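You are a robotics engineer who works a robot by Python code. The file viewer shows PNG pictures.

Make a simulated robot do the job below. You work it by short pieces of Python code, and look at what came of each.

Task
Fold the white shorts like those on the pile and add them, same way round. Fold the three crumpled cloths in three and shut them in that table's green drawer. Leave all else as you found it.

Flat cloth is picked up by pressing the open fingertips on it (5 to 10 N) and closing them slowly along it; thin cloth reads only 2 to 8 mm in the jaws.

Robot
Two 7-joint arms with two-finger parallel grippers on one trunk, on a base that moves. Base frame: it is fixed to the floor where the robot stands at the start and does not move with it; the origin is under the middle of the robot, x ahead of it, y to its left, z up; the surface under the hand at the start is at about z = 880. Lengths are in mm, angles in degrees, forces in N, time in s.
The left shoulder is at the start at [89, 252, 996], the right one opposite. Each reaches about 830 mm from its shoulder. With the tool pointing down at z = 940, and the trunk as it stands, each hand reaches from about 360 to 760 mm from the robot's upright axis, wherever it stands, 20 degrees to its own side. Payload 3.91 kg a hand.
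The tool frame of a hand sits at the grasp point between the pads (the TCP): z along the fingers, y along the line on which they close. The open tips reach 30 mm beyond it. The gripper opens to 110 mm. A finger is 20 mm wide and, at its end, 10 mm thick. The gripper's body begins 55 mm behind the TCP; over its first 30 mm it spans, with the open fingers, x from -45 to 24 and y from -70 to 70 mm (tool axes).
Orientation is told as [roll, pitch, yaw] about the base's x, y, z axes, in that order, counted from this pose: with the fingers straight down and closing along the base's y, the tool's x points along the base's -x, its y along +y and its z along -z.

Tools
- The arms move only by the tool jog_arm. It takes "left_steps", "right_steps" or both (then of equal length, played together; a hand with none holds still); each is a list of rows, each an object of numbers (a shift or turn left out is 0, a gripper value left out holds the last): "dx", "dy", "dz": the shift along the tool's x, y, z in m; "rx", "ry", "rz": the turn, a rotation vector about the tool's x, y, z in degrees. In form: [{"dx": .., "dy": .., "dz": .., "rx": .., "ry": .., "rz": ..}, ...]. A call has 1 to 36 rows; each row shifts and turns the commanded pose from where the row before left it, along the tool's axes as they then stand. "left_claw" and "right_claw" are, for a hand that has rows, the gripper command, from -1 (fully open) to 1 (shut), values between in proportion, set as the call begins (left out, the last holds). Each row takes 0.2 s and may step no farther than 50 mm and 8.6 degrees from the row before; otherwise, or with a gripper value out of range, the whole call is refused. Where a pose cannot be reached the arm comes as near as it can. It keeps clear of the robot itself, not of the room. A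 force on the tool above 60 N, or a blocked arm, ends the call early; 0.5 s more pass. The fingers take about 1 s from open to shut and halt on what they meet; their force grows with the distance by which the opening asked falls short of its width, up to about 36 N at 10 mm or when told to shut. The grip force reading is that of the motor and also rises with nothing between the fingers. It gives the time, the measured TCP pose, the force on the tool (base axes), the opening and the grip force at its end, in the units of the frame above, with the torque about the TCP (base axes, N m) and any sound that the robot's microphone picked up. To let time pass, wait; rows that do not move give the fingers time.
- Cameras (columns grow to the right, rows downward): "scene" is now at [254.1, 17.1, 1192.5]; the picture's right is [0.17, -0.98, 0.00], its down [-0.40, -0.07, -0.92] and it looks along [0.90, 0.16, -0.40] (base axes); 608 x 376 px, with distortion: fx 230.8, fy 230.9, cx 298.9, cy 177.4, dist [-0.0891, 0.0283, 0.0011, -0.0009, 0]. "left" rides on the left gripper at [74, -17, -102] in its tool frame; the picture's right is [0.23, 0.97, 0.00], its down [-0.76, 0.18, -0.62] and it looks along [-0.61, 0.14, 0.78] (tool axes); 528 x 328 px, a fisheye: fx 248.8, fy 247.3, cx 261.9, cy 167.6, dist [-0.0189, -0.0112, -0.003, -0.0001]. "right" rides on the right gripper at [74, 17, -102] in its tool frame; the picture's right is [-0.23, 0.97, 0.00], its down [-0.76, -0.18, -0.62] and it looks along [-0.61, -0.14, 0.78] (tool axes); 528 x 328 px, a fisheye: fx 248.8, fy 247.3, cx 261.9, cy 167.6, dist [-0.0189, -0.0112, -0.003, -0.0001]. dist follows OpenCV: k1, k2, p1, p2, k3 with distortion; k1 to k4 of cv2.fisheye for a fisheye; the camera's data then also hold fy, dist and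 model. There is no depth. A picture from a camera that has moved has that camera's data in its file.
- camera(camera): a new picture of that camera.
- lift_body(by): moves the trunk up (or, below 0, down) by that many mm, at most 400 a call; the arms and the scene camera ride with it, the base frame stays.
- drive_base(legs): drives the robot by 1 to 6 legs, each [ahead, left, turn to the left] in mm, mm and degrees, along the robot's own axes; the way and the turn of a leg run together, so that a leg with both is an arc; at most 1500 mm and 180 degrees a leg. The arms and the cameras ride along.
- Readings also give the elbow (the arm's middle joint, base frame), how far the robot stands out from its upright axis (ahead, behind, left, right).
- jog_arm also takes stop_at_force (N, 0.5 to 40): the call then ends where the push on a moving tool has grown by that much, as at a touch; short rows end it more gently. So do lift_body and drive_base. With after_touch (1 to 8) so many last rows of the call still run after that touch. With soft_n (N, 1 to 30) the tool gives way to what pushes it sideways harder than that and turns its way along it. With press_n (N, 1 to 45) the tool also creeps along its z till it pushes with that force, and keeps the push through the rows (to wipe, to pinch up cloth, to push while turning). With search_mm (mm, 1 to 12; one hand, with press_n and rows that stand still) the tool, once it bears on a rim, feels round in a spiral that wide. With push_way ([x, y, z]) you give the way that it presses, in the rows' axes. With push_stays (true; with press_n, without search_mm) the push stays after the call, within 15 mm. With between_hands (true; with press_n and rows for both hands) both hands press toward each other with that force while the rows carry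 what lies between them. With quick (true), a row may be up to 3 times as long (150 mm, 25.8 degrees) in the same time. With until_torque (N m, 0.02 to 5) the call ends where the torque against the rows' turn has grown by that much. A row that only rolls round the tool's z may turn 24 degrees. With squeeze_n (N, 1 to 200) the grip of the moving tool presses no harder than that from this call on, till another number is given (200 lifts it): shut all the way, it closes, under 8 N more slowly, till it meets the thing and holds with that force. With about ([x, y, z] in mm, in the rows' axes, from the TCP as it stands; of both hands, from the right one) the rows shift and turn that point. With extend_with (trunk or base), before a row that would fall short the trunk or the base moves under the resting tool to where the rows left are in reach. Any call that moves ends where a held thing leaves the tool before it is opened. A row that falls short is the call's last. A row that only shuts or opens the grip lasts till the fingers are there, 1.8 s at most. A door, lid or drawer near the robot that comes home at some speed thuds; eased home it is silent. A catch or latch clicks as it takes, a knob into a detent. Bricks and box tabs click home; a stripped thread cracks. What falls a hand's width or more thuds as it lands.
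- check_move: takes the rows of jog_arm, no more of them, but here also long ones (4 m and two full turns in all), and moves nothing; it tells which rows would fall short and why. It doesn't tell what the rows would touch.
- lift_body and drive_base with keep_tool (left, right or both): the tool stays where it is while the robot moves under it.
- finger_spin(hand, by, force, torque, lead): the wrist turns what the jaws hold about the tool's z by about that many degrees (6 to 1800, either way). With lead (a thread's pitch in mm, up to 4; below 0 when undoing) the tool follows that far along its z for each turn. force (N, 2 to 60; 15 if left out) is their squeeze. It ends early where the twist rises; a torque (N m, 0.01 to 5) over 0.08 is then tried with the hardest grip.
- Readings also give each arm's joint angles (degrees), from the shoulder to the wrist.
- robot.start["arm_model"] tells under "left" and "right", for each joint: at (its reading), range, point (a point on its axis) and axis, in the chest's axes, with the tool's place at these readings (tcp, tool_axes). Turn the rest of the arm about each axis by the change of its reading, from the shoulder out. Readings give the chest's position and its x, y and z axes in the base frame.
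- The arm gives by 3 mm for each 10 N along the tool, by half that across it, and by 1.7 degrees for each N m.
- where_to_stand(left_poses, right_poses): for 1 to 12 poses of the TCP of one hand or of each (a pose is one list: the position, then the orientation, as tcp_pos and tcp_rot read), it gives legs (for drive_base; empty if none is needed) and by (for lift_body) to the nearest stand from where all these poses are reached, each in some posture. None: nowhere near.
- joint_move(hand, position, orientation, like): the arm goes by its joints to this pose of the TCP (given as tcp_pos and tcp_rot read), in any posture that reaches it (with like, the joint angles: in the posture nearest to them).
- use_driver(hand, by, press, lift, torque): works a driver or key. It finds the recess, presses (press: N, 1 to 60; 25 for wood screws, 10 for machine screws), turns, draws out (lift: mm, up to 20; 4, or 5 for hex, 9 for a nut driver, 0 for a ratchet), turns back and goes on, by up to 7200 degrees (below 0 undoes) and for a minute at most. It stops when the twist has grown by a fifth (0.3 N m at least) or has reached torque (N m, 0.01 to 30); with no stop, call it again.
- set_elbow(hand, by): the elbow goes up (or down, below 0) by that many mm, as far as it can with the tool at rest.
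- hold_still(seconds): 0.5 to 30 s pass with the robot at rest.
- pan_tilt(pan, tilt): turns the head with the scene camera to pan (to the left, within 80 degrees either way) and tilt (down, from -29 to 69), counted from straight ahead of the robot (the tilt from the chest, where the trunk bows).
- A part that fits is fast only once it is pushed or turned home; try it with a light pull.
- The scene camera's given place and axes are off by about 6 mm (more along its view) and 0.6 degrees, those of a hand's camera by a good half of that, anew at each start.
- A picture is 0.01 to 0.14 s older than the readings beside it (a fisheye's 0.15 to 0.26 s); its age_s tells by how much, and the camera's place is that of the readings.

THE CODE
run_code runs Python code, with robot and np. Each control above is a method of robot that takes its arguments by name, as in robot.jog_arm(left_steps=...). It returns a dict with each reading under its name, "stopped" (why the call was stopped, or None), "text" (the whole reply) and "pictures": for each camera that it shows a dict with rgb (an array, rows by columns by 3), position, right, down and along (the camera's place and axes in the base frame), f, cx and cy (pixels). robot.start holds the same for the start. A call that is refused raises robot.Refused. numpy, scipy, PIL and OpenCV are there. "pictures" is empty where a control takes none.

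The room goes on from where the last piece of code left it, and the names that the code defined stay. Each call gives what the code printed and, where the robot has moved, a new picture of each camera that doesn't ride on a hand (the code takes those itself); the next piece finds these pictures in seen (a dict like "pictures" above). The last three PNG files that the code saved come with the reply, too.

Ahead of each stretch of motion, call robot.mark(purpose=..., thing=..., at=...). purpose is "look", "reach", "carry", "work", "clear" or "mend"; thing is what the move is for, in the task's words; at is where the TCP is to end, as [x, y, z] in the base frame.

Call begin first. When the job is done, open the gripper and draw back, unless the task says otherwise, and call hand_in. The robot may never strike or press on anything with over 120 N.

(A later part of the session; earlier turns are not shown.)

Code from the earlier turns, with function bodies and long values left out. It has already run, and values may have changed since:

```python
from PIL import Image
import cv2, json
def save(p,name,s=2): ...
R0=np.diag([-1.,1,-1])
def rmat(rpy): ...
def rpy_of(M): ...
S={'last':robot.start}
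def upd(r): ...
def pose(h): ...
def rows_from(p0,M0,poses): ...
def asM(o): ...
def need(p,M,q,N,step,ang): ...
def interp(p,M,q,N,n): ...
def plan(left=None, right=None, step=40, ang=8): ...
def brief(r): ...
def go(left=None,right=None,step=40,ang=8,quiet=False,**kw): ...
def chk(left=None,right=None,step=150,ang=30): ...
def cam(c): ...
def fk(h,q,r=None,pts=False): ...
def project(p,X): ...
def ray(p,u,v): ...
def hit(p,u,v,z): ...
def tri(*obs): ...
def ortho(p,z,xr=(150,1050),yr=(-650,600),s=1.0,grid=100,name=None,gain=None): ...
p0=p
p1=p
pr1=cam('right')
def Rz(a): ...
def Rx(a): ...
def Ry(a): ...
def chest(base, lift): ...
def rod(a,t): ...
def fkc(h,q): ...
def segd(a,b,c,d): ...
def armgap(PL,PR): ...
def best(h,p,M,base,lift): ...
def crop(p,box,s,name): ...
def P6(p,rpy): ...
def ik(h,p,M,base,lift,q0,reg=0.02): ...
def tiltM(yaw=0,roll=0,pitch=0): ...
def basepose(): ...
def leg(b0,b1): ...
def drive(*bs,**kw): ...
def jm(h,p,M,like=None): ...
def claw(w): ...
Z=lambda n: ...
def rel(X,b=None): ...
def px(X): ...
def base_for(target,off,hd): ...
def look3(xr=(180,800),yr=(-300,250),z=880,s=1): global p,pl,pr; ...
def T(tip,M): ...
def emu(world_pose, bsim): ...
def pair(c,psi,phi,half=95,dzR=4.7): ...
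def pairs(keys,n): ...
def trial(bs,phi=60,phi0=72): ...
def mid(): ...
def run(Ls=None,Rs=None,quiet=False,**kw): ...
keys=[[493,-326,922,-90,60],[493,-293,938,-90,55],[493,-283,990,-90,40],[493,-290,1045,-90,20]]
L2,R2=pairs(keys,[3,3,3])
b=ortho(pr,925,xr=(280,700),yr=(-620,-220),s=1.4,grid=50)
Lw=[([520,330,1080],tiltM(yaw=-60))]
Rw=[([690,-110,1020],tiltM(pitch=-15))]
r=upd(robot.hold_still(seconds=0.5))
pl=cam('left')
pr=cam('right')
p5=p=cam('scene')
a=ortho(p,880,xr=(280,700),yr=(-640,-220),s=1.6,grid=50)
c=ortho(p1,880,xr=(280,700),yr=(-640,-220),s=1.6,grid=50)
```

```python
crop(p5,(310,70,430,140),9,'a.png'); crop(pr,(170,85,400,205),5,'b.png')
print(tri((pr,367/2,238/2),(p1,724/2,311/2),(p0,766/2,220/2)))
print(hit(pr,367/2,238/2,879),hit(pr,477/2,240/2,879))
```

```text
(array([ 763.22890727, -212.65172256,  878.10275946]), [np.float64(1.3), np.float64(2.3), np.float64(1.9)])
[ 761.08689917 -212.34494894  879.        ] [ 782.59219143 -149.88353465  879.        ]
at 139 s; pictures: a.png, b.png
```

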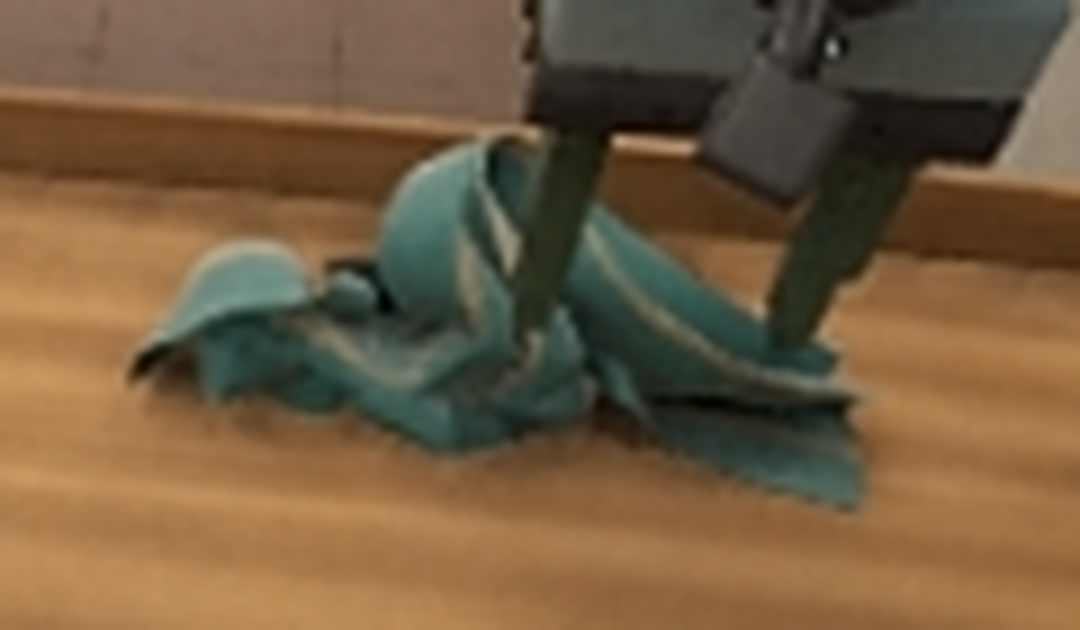

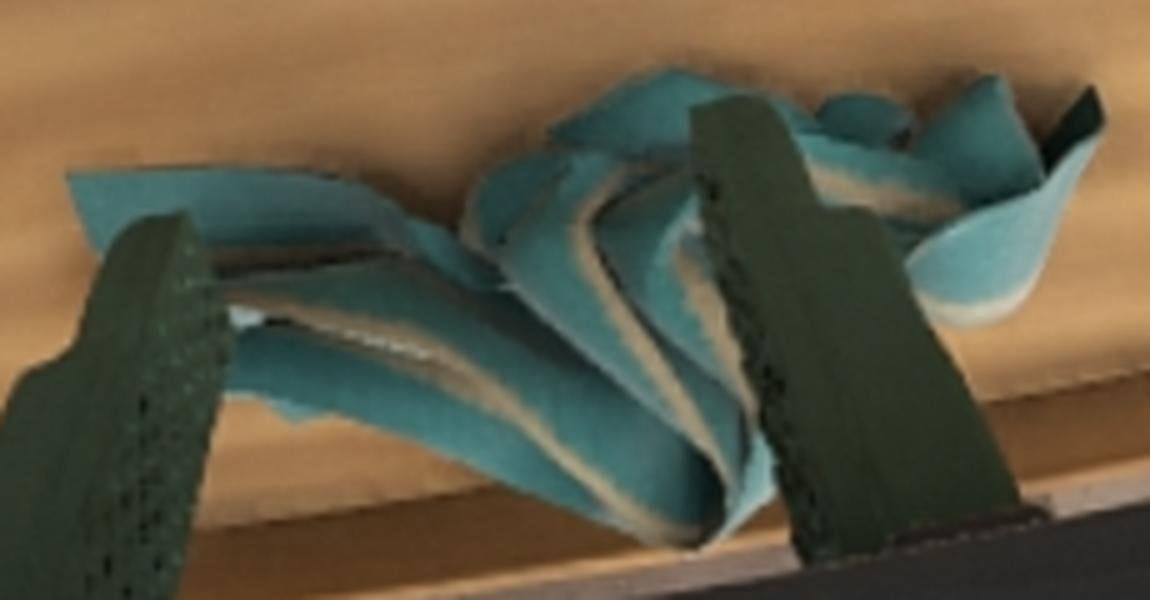

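```python
def YP(yaw,pitch=0,roll=0): return Rz(yaw)@Ry(pitch)@Rx(roll)@R0
MA=YP(-17,-22)
Rw=[T([765,-188,925],MA),T([781,-192,892],MA)]
chk(right=Rw+[T([784,-193,882],MA)])
robot.mark(purpose='reach',thing='teal cloth',at=Rw[-1][0].tolist())
r=go(right=Rw,step=22,right_claw=claw(28))
pr=cam('right');save(pr,'r.png')
```

```text
every row is in reach
t=141.2 stopped=None base=[5.2, 1.6, 8.4]
 left [519.1, 330.3, 1079.9] [0.1, 0.0, -59.9] F[-0.3, 0.1, -0.3] w31.5 g0.0
 right [769.9, -189.5, 919.3] [0.3, -21.8, -17.2] F[0.2, 0.2, -0.1] w29.4 g0.2
 right joints allow a turn about the tool's z of: [110.0, -220.0]
at 141 s; pictures: scene, r.png
```

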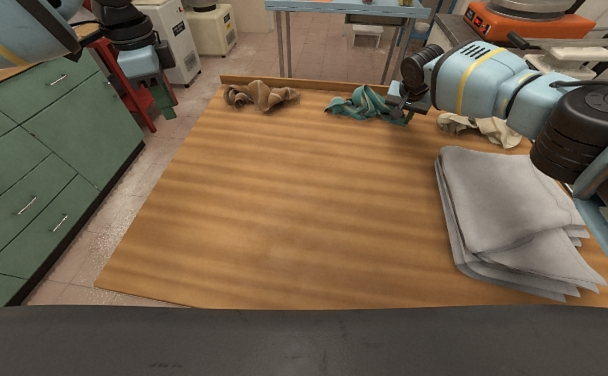

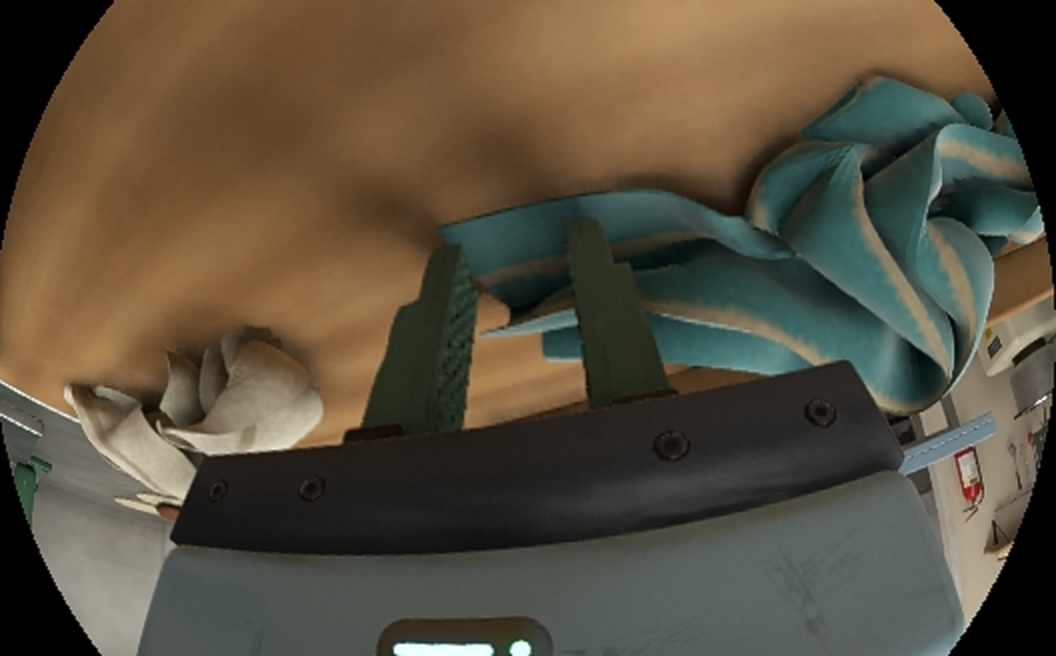

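```python
print(hit(pr,440/2,228/2,879),hit(pr,600/2,191/2,879))
r=upd(robot.jog_arm(right_steps=[{'dy':0.003,'dz':0.003}]+Z(5),press_n=6)); brief(r)
pa=cam('right')
r=upd(robot.jog_arm(right_steps=Z(5),press_n=6,right_claw=1,squeeze_n=7)); brief(r)
pr=cam('right');save(pa,'a.png');save(pr,'r.png')
```

```text
[ 764.52049073 -212.33461268  879.        ] [ 778.39751391 -163.63285994  879.        ]
t=142.6 stopped=None base=[5.2, 1.6, 8.3]
 left [518.6, 330.4, 1079.7] [0.1, 0.0, -59.9] F[-0.3, 0.1, -0.3] w31.5 g0.0
 right [773.9, -187.1, 913.6] [0.1, -22.3, -17.2] F[-0.8, -0.4, 6.5] w27.6 g0.1
 right joints allow a turn about the tool's z of: [120.0, -220.0]
t=145.4 stopped=None base=[5.2, 1.7, 8.4]
 left [518.6, 330.6, 1079.9] [0.1, 0.0, -59.9] F[-0.2, 0.1, -0.3] w31.5 g0.0
 right [774.7, -186.9, 913.4] [0.4, -21.9, -17.5] F[-0.7, 0.7, 5.4] w2.5 g19.0
 right joints allow a turn about the tool's z of: [120.0, -220.0]
at 145 s; pictures: scene, a.png, r.png
```

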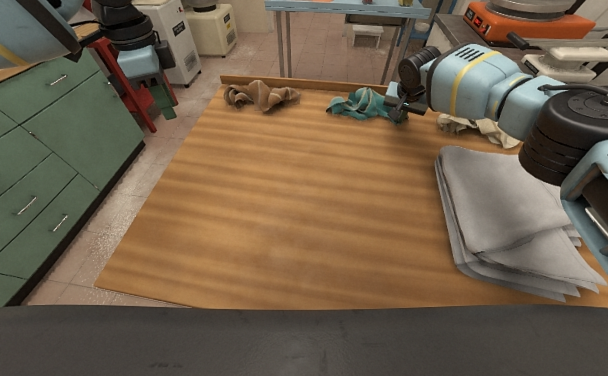

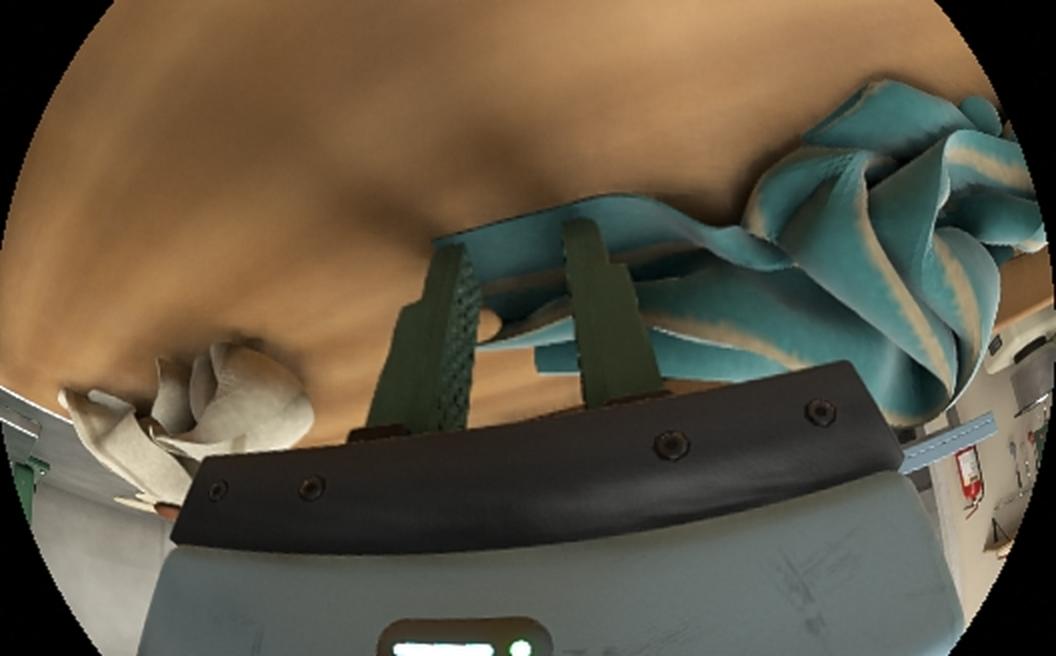

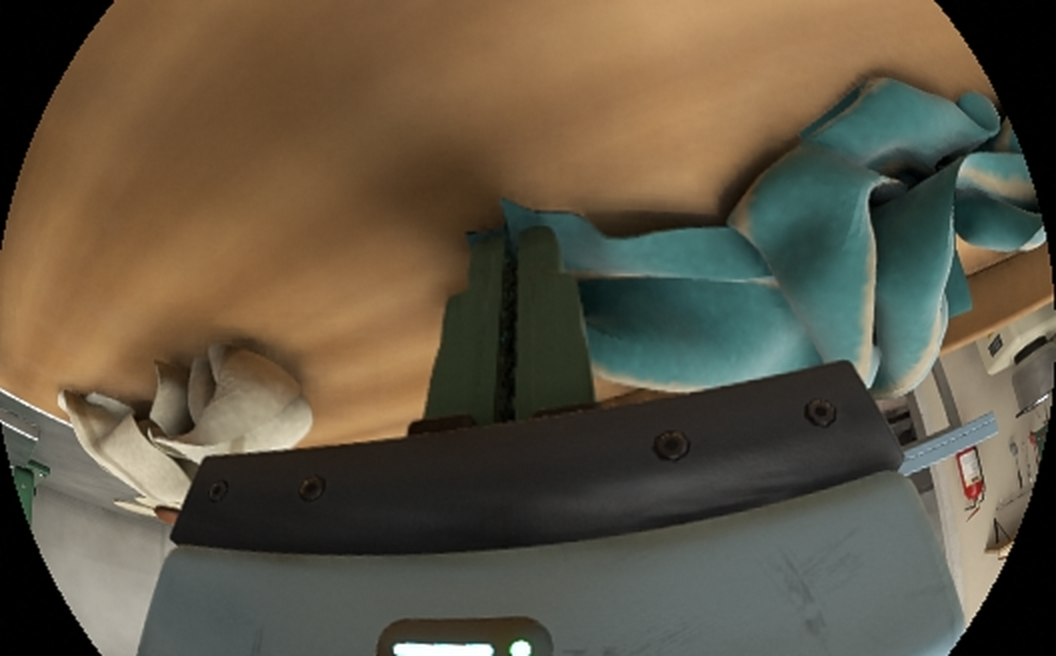

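```python
robot.mark(purpose='work',thing='teal cloth',at=[560,-170,950])
r=go(right=[T([770,-190,915],MA),T([560,-170,925],YP(0,-10))],step=25,right_claw=1,squeeze_n=20)
pr=cam('right');save(pr,'r.png');p=cam('scene');crop(p,(260,60,480,220),5,'a.png'); pl=cam('left')
```

```text
t=148.1 stopped=None base=[5.2, 1.7, 8.4]
 left [519.4, 330.3, 1079.9] [0.1, 0.0, -59.9] F[-0.2, 0.2, -0.3] w31.5 g0.2
 right [554.4, -170.8, 950.7] [-0.4, -10.2, 0.0] F[0.4, 0.0, -0.2] w2.5 g17.8
 right joints allow a turn about the tool's z of: [100.0, -240.0]
at 148 s; pictures: scene, r.png, a.png
```

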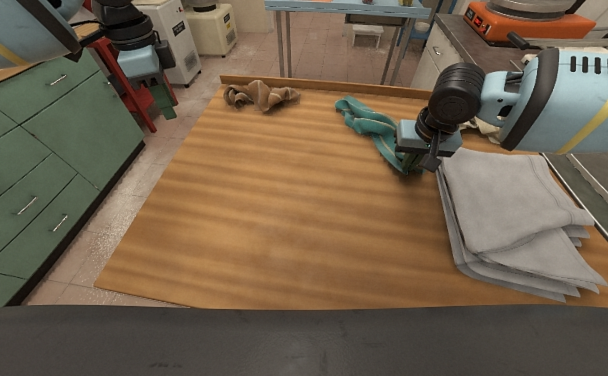

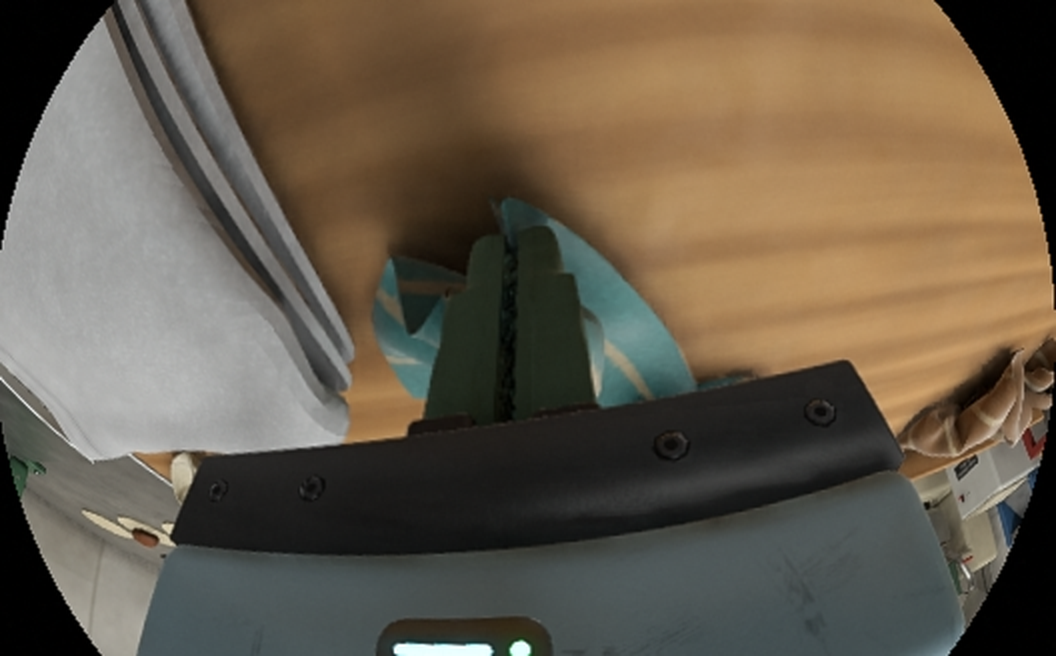

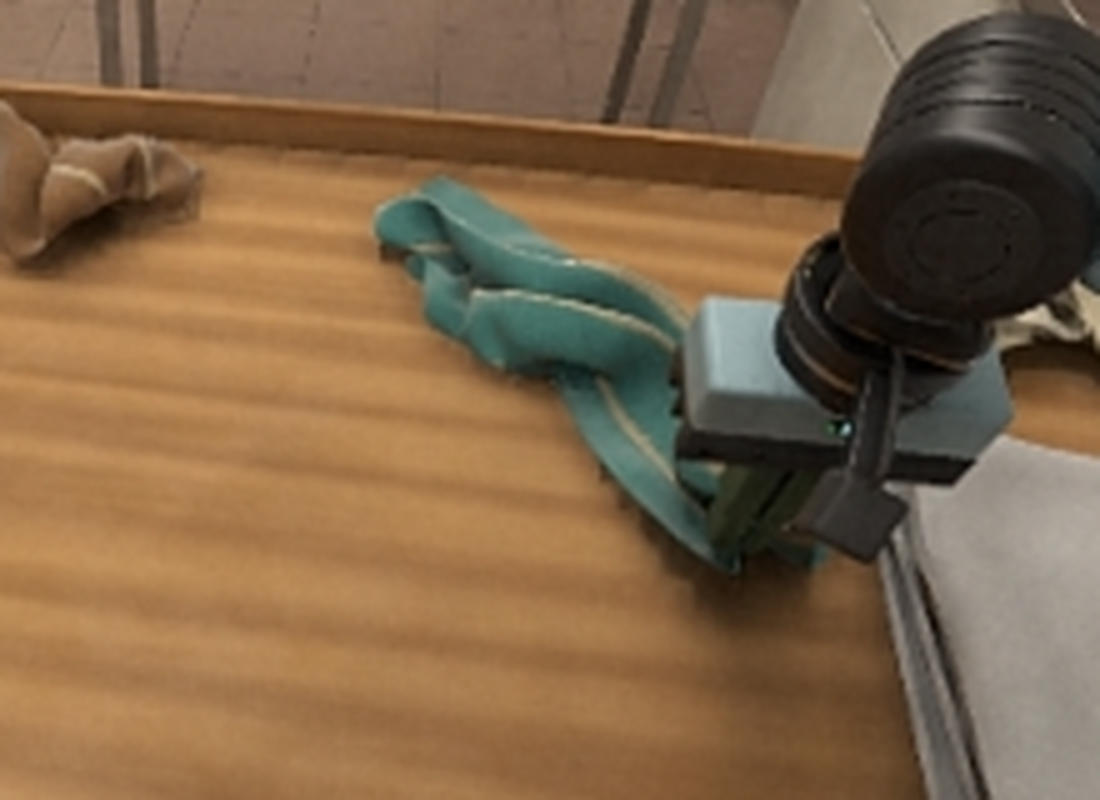

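```python
Rw=[T([590,-110,1080],YP(5,-30)),T([580,-60,1330],YP(15,-60))]
chk(right=Rw)
robot.mark(purpose='work',thing='teal cloth',at=Rw[-1][0].tolist())
r=go(right=Rw,step=35)
r=upd(robot.pan_tilt(pan=-10,tilt=30)); r=upd(robot.hold_still(seconds=1))
pr=cam('right');save(pr,'r.png');p=cam('scene');save(p,'s.png'); pl=cam('left'); save(pl,'l.png')
```

```text
every row is in reach
t=151.0 stopped=None base=[5.2, 1.7, 8.4]
 left [519.5, 330.4, 1079.6] [0.1, 0.0, -59.9] F[-0.3, 0.1, -0.3] w31.5 g0.0
 right [556.5, -67.0, 1345.2] [-0.1, -59.7, 15.1] F[0.3, 0.2, -0.7] w2.5 g18.2
 right joints allow a turn about the tool's z of: [110.0, -230.0]
at 156 s; pictures: scene, r.png, s.png, l.png
```

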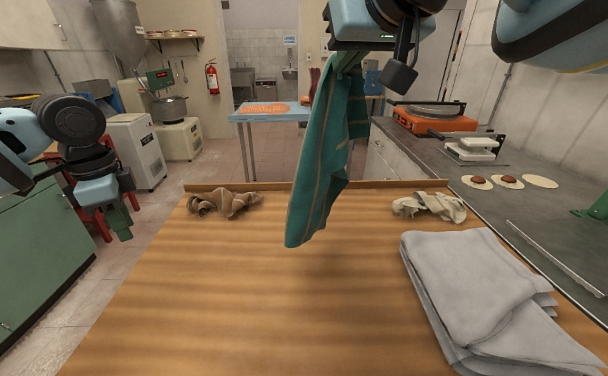

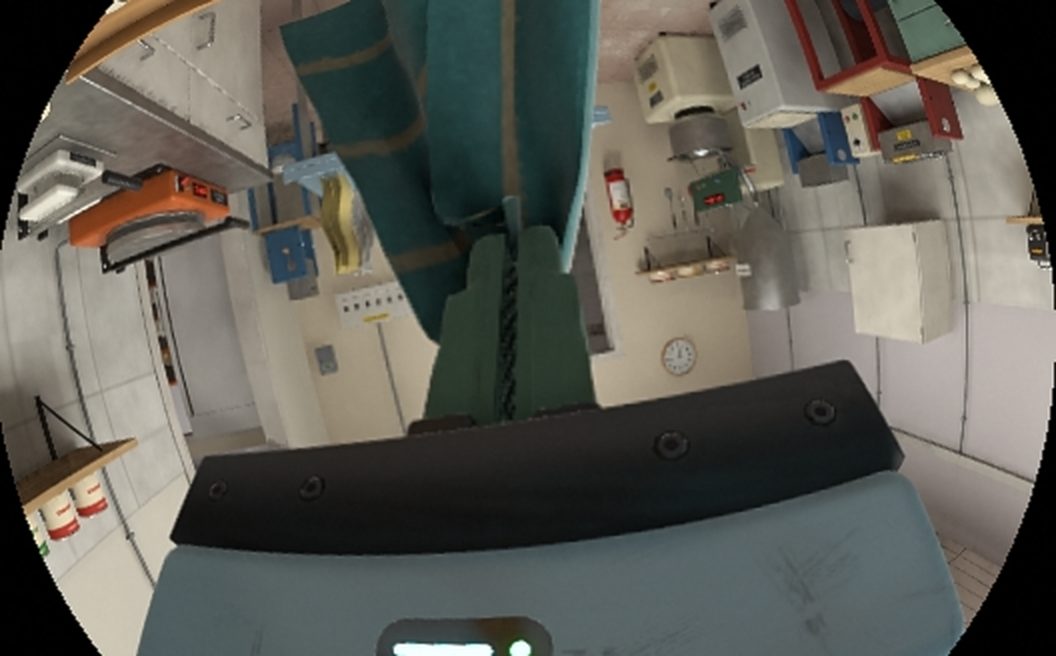

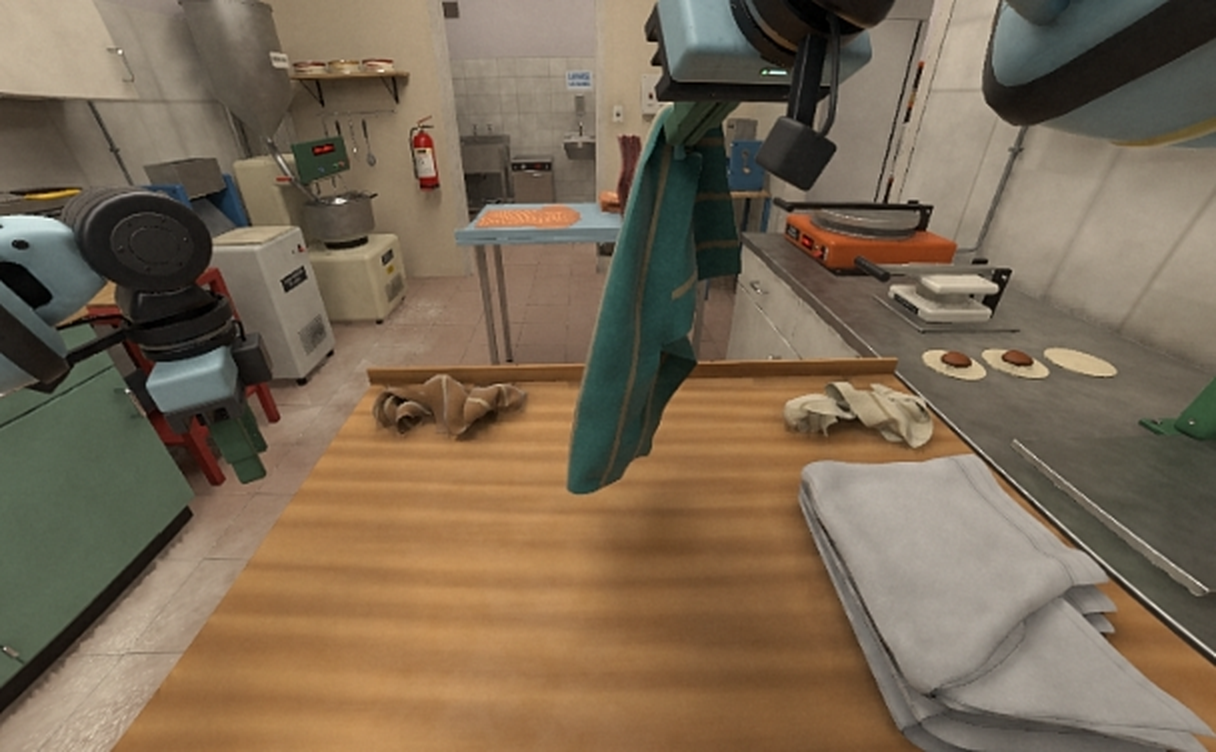

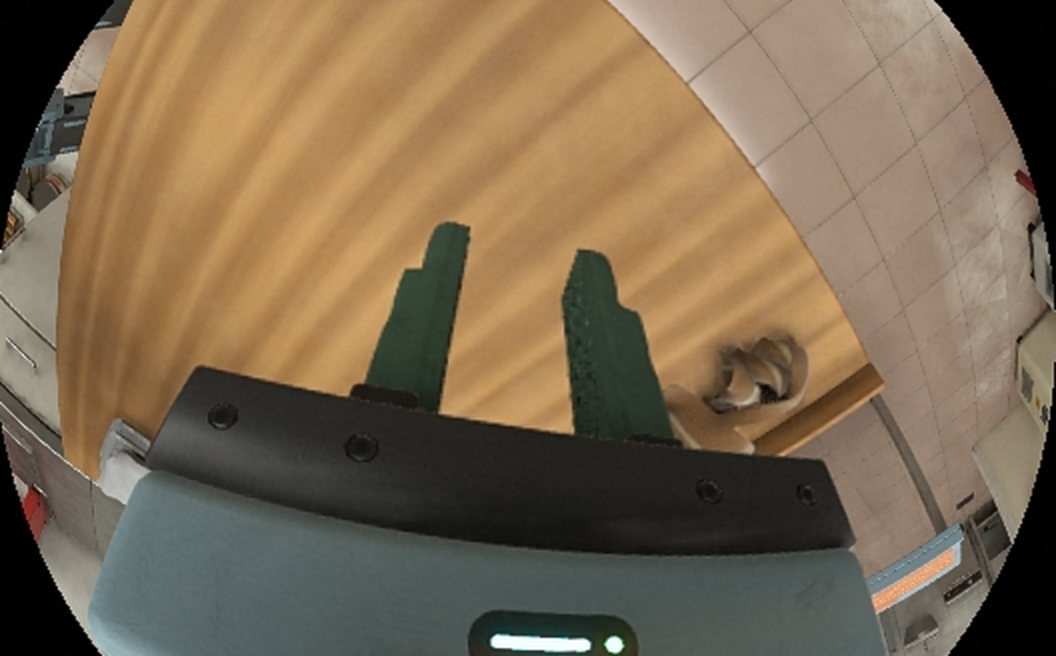

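```python
def cropg(p,box,s,name,g=0.6):
    im=(255*(p['rgb']/255.)**g).astype(np.uint8); im=Image.fromarray(im).crop(box); im.resize((im.width*s,im.height*s),Image.BICUBIC).save(name)
cropg(p,(260,30,410,260),5,'a.png'); cropg(pr,(110,0,330,190),5,'b.png')
print('B',tri((p,738/2,272/2),(pr,280/2,27/2)))
print('peak',tri((p,722/2,118/2),(pr,438/2,342/2)))
print(pose('right')[0]+30*pose('right')[1][:,2], p['position'])
d=ray(p,575/2,490/2); print([ (p['position']+d*(x-p['position'][0])/d[0]).round() for x in (560,580,600)])
```

```text
B (array([ 633.73929463, -140.45435102, 1194.10299097]), [np.float64(1.4), np.float64(1.4)])
peak (array([ 554.22480927,  -86.9738344 , 1340.61827028]), [np.float64(5.3), np.float64(5.3)])
[ 581.81928182  -60.69610364 1329.16417129] [ 206.4   13.  1349.4]
[array([560.,  27., 978.]), array([580.,  27., 957.]), array([600.,  28., 936.])]
at 156 s; pictures: a.png, b.png
```

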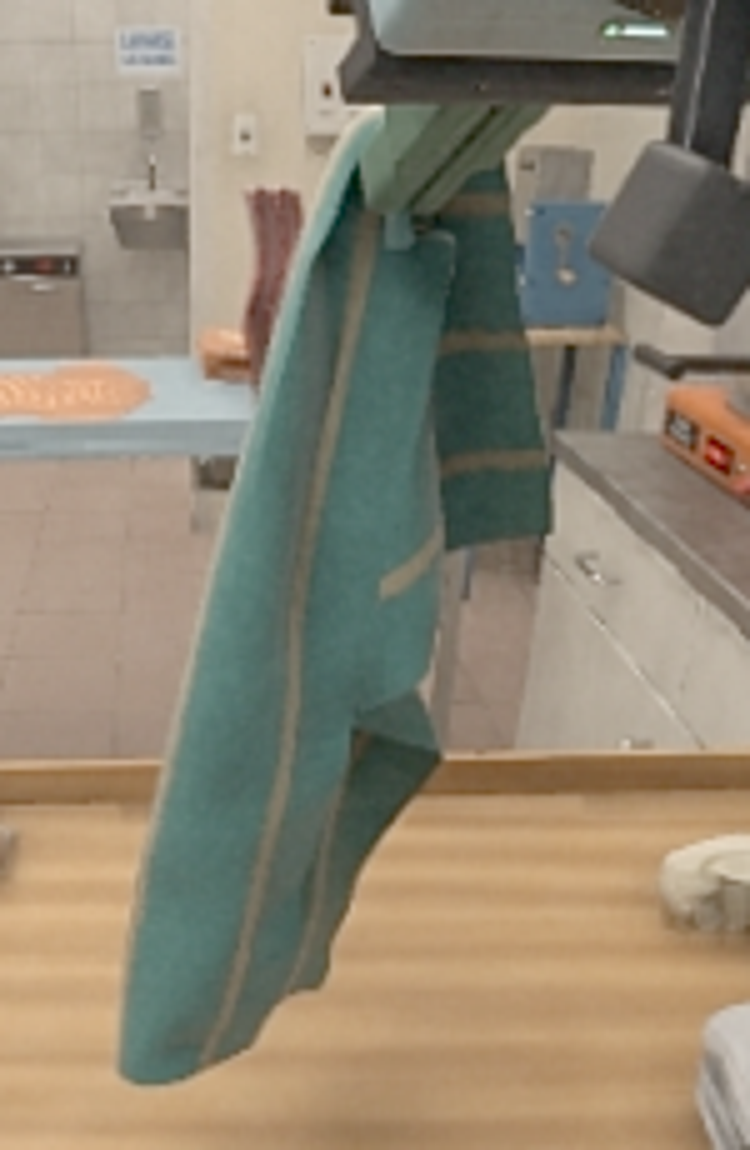

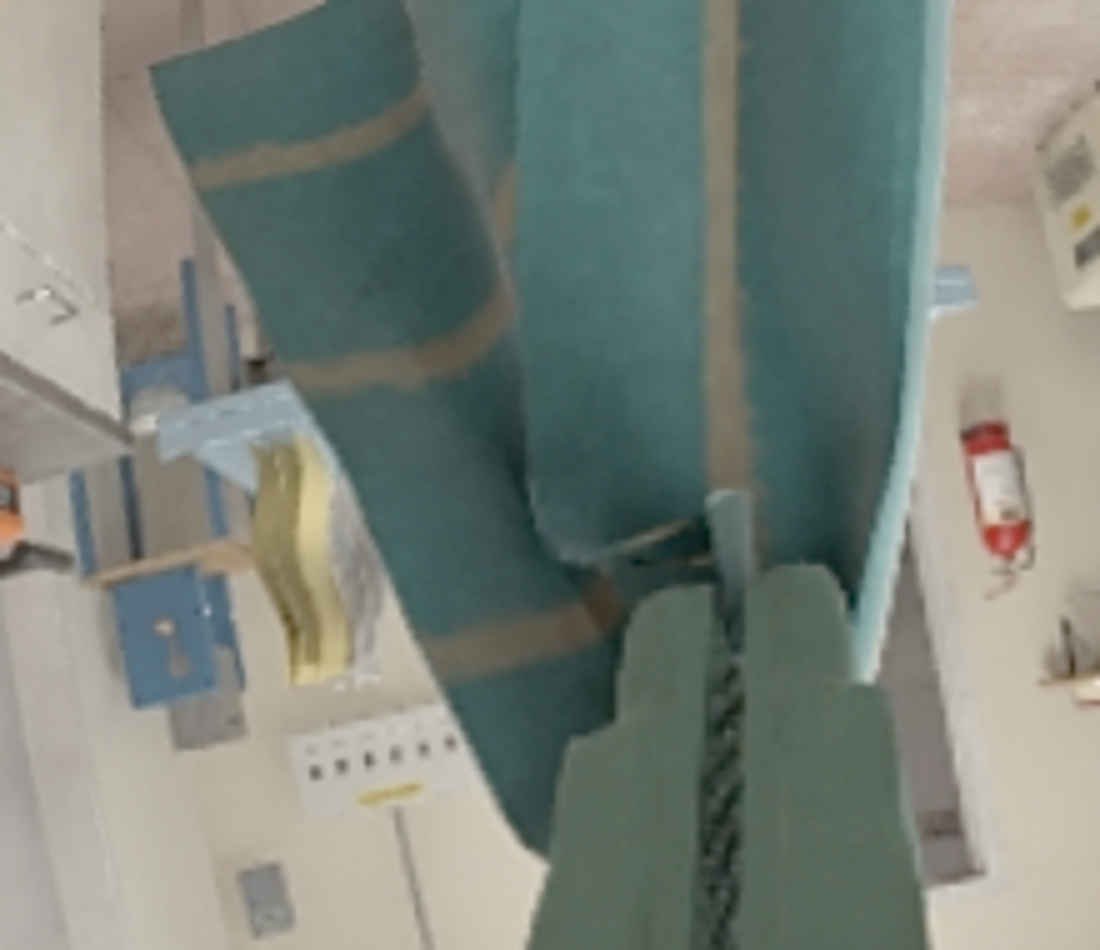

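```python
def tip(h):
    q,M=pose(h); return q+30*M[:,2]
Rw=[T([540,-70,1325],Rx(10)@YP(80,-30)),T([490,-80,1320],Rx(25)@YP(160))]
Lw=[T([510,260,1100],YP(-75,-40)),T([490,150,1160],YP(-90,-80))]
chk(left=Lw,right=Rw,step=60,ang=12)
```

```text
every row is in reach
at 157 s; pictures: scene
```

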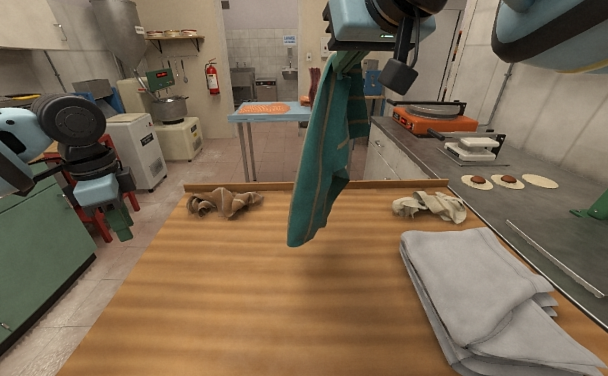

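```python
robot.mark(purpose='reach',thing='teal cloth',at=Lw[-1][0].tolist())
r=go(left=Lw,right=Rw,step=40,ang=8.3,left_claw=claw(60))
r=upd(robot.hold_still(seconds=1.5))
pr=cam('right');save(pr,'r.png');p=cam('scene');save(p,'s.png'); pl=cam('left'); save(pl,'l.png')
```

```text
t=161.6 stopped=None base=[5.2, 1.7, 8.4]
 left [489.6, 180.3, 1166.0] [-0.7, -80.2, -89.6] F[-0.8, 0.7, 0.0] w59.5 g0.1
 right [489.9, -92.7, 1347.8] [-23.9, -8.4, 162.0] F[0.2, 0.0, -0.4] w2.5 g18.2
 left joints allow a turn about the tool's z of: [130.0, -240.0] | right joints allow a turn about the tool's z of: [270.0, -80.0]
at 166 s; pictures: scene, r.png, s.png, l.png
```

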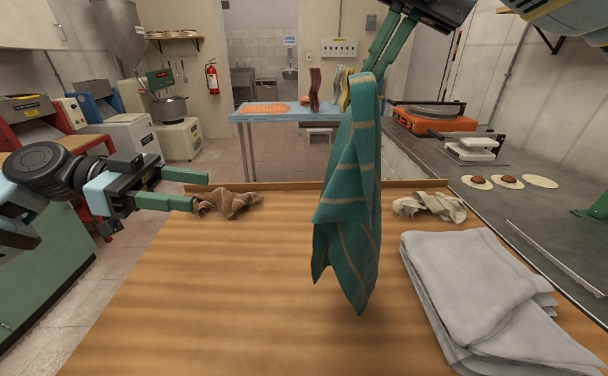

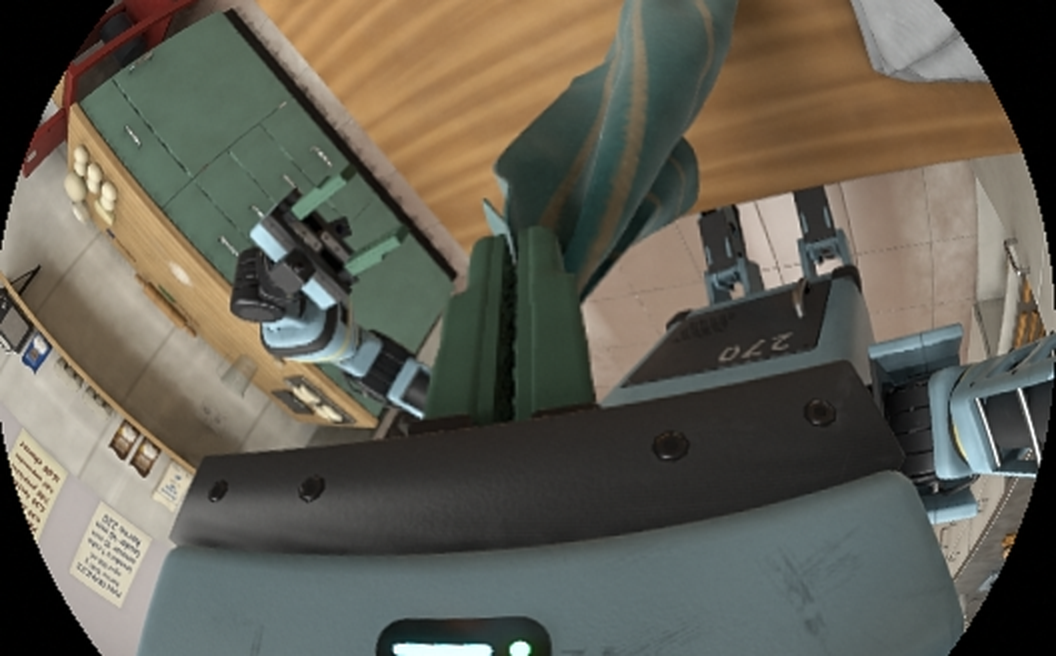

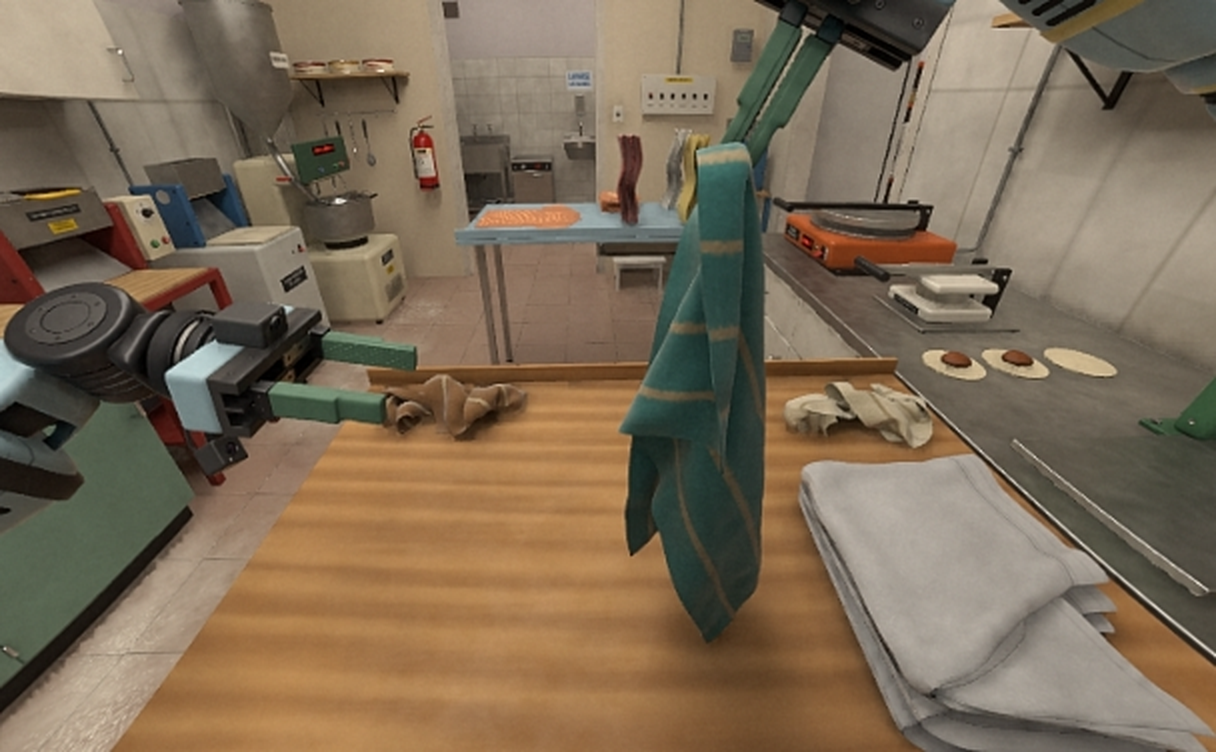

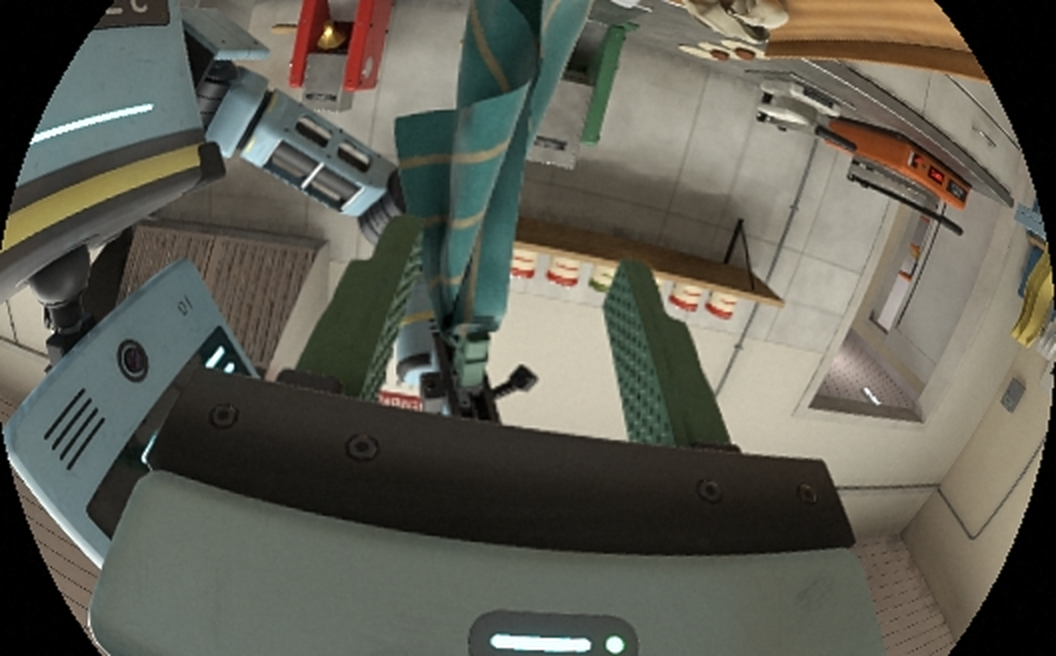

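```python
cropg(p,(290,60,410,330),4,'a.png'); cropg(pl,(180,0,310,180),6,'b.png')
print('B',tri((p,718/2,468/2),(pl,396/2,117/2)))
print('fold',tri((p,621/2,431/2),(pl,530/2,83/2)))
print('stripe1 edge',tri((p,711/2,392/2),(pl,402/2,165/2)))
print('stripe2 edge',tri((p,708/2,335/2),(pl,412/2,222/2)))
```

```text
B (array([ 404.03120517,  -65.18121679, 1149.42099603]), [np.float64(5.4), np.float64(5.4)])
fold (array([ 489.8157496 ,  -14.44294589, 1108.78532768]), [np.float64(5.6), np.float64(5.6)])
stripe1 edge (array([ 418.06482857,  -60.21527968, 1188.46232322]), [np.float64(10.9), np.float64(10.9)])
stripe2 edge (array([ 429.32868953,  -56.86471732, 1225.5395714 ]), [np.float64(6.0), np.float64(6.0)])
at 166 s; pictures: a.png, b.png
```

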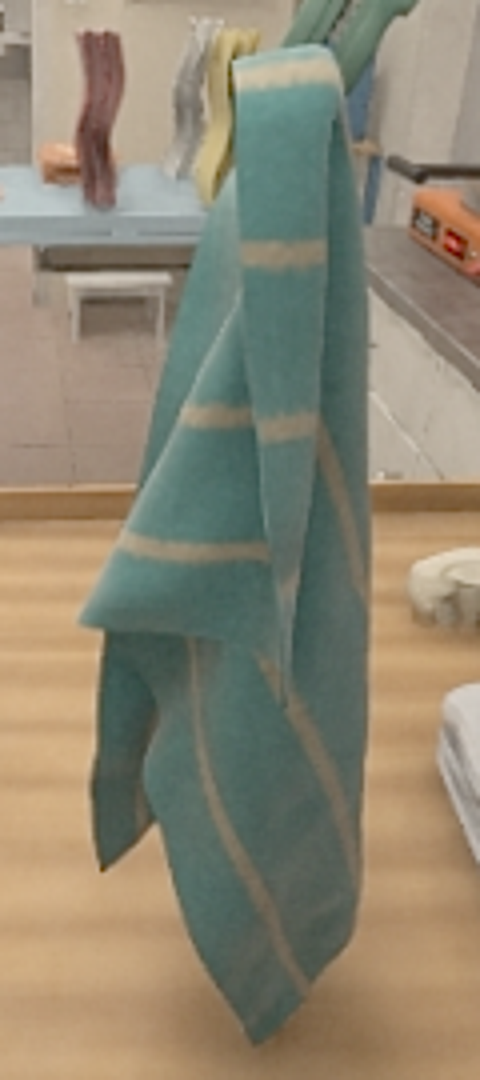

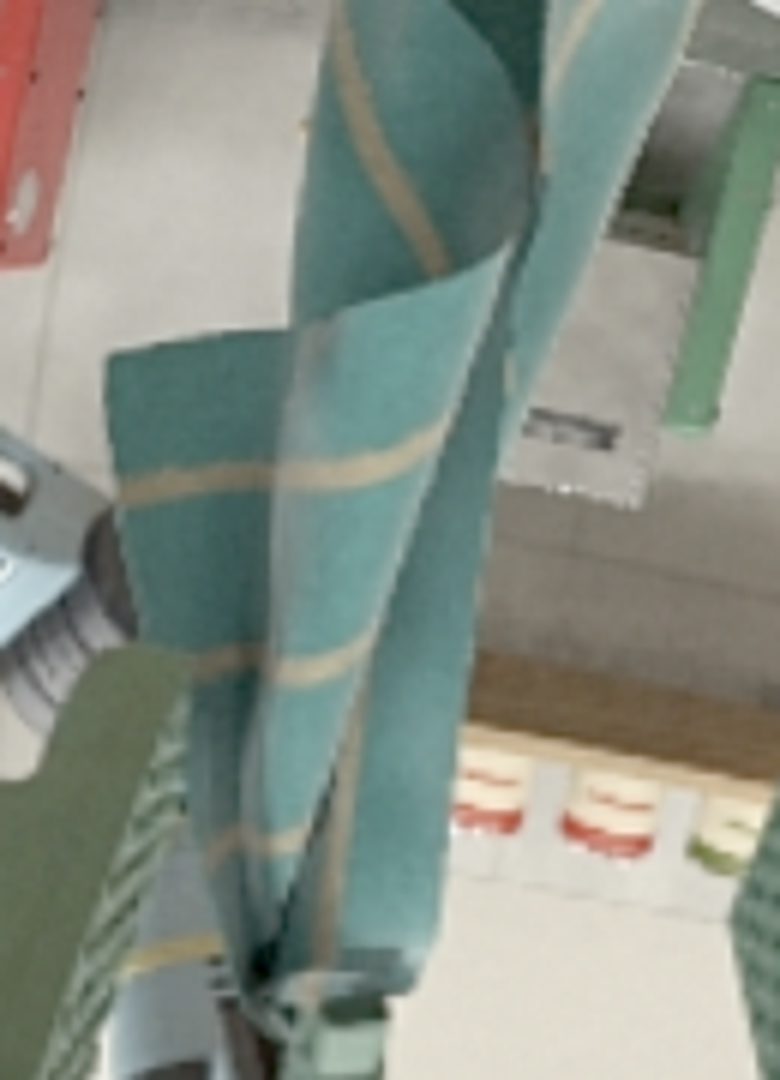

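```python
MR=Rz(-45)@pose('right')[1]; tR=tip('right')
ML=YP(-66,-85); Bp=np.array([440,-9,1149.])
Lw=[T(Bp+[0,0,12]-90*ML[:,2],ML)]; Rw=[T(tR,MR)]
chk(left=Lw+[T(Bp+[0,0,12]+25*ML[:,2],ML)],right=Rw+Rw)
robot.mark(purpose='reach',thing='teal cloth',at=Lw[-1][0].tolist())
r=go(left=Lw,right=Rw,step=20,ang=5)
r=upd(robot.hold_still(seconds=1.5))
p=cam('scene'); pl=cam('left'); save(pl,'l.png'); save(p,'s.png')
```

```text
every row is in reach
t=168.2 stopped=None base=[5.2, 1.6, 8.4]
 left [391.5, 99.6, 1171.5] [0.8, -85.3, -66.8] F[-0.8, 0.1, -0.5] w59.5 g0.1
 right [480.7, -89.3, 1347.5] [-23.9, -8.4, 116.9] F[0.1, 0.4, -0.7] w2.5 g18.3
 left joints allow a turn about the tool's z of: [180.0, -230.0] | right joints allow a turn about the tool's z of: [220.0, -130.0]
at 171 s; pictures: scene, l.png, s.png
```

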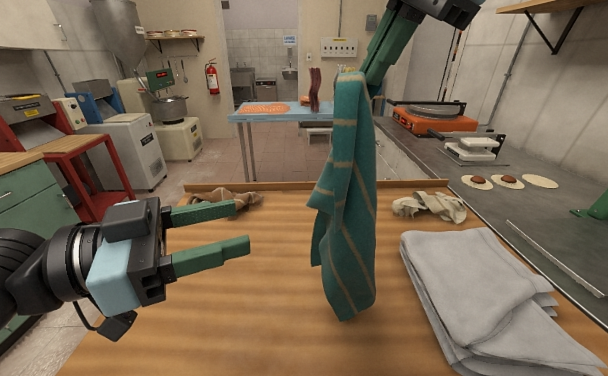

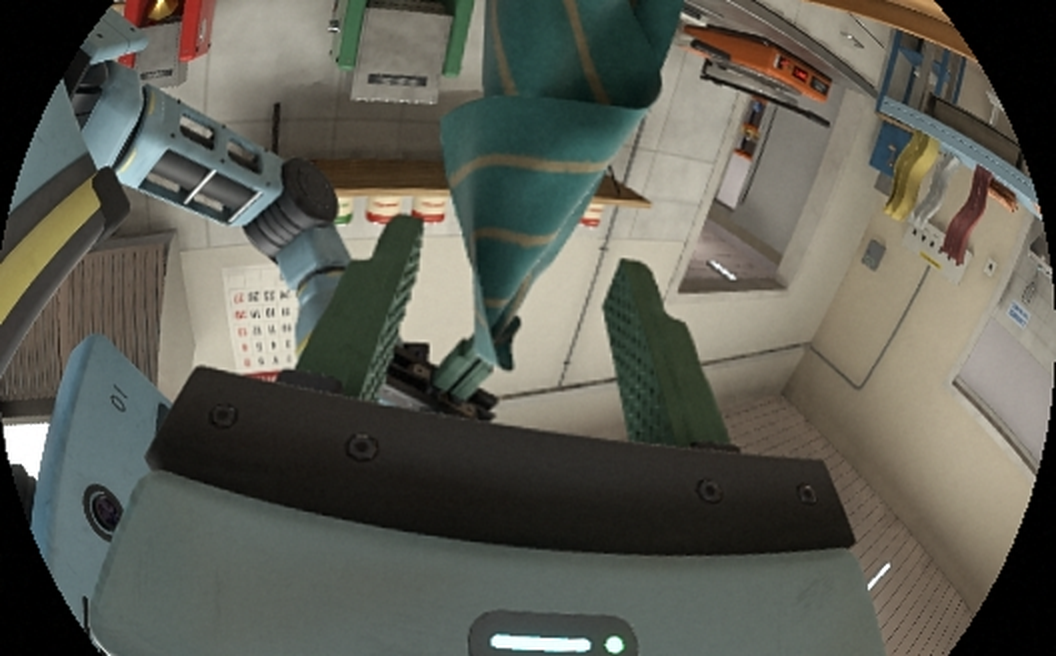

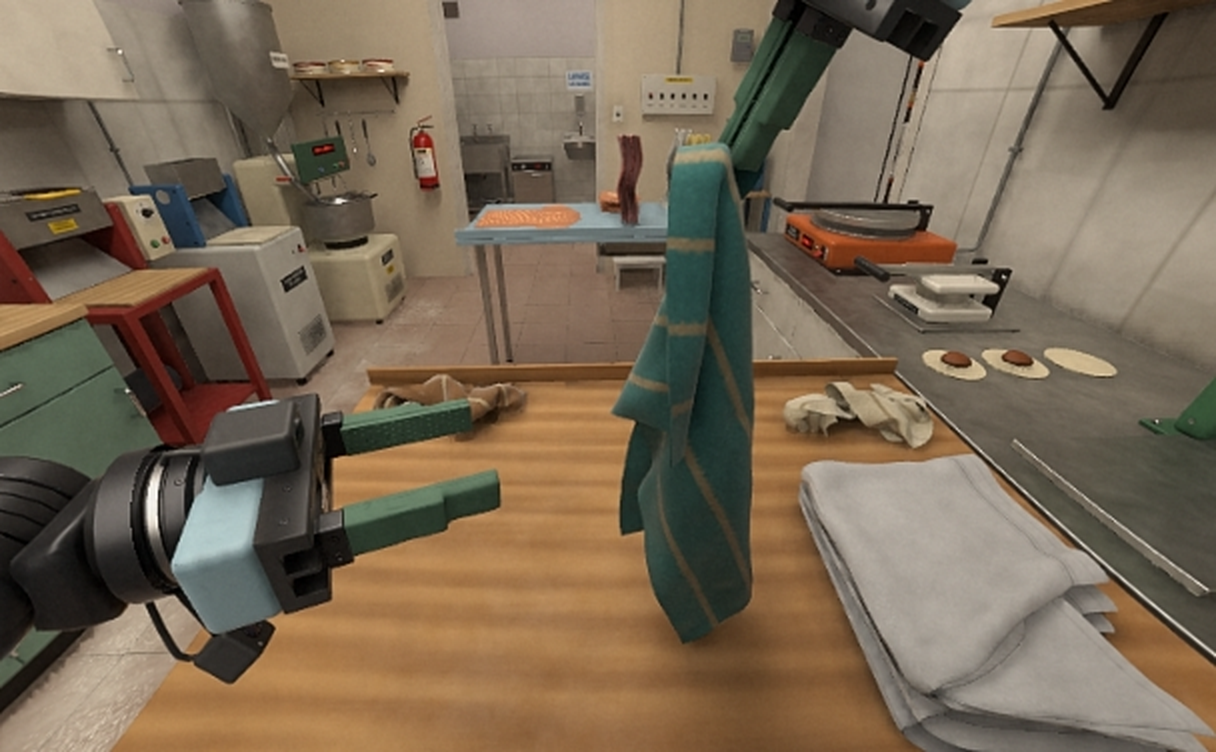

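```python
def finger_pts(h):
    q,M=pose(h); w=S['last'][h+'_grip_width']
    return [q+M@np.array([sx*10,sy*(w/2+o),30]) for sy in(-1,1) for sx in(-1,1) for o in (0,10)]
def draw(p,pts,box,s,name,g=0.6):
    im=(255*(p['rgb']/255.)**g).astype(np.uint8); im=Image.fromarray(im).crop(box); im=np.array(im.resize((im.width*s,im.height*s),Image.BICUBIC))
    for X in pts:
        u,v=project(p,X); cv2.circle(im,(int((u+.5-box[0])*s),int((v+.5-box[1])*s)),3,(255,0,0),-1)
    if name: Image.fromarray(im).save(name)
    return im
B,res=tri((p,672.5/2,465.5/2),(pl,440.5/2,120.5/2)); print(B,res)
print('stripe1',tri((p,671/2,411/2),(pl,452/2,182/2)))
draw(p,finger_pts('left')+finger_pts('right')+[B],(200,50,400,270),5,'a.png'); draw(pl,finger_pts('left')+[B],(170,20,350,200),5,'b.png')
```

```text
[ 408.38048868  -39.2453797  1151.93288588] [np.float64(2.8), np.float64(2.8)]
stripe1 (array([ 419.92100118,  -37.94518052, 1183.91628486]), [np.float64(3.1), np.float64(3.1)])
at 171 s; pictures: a.png, b.png
```

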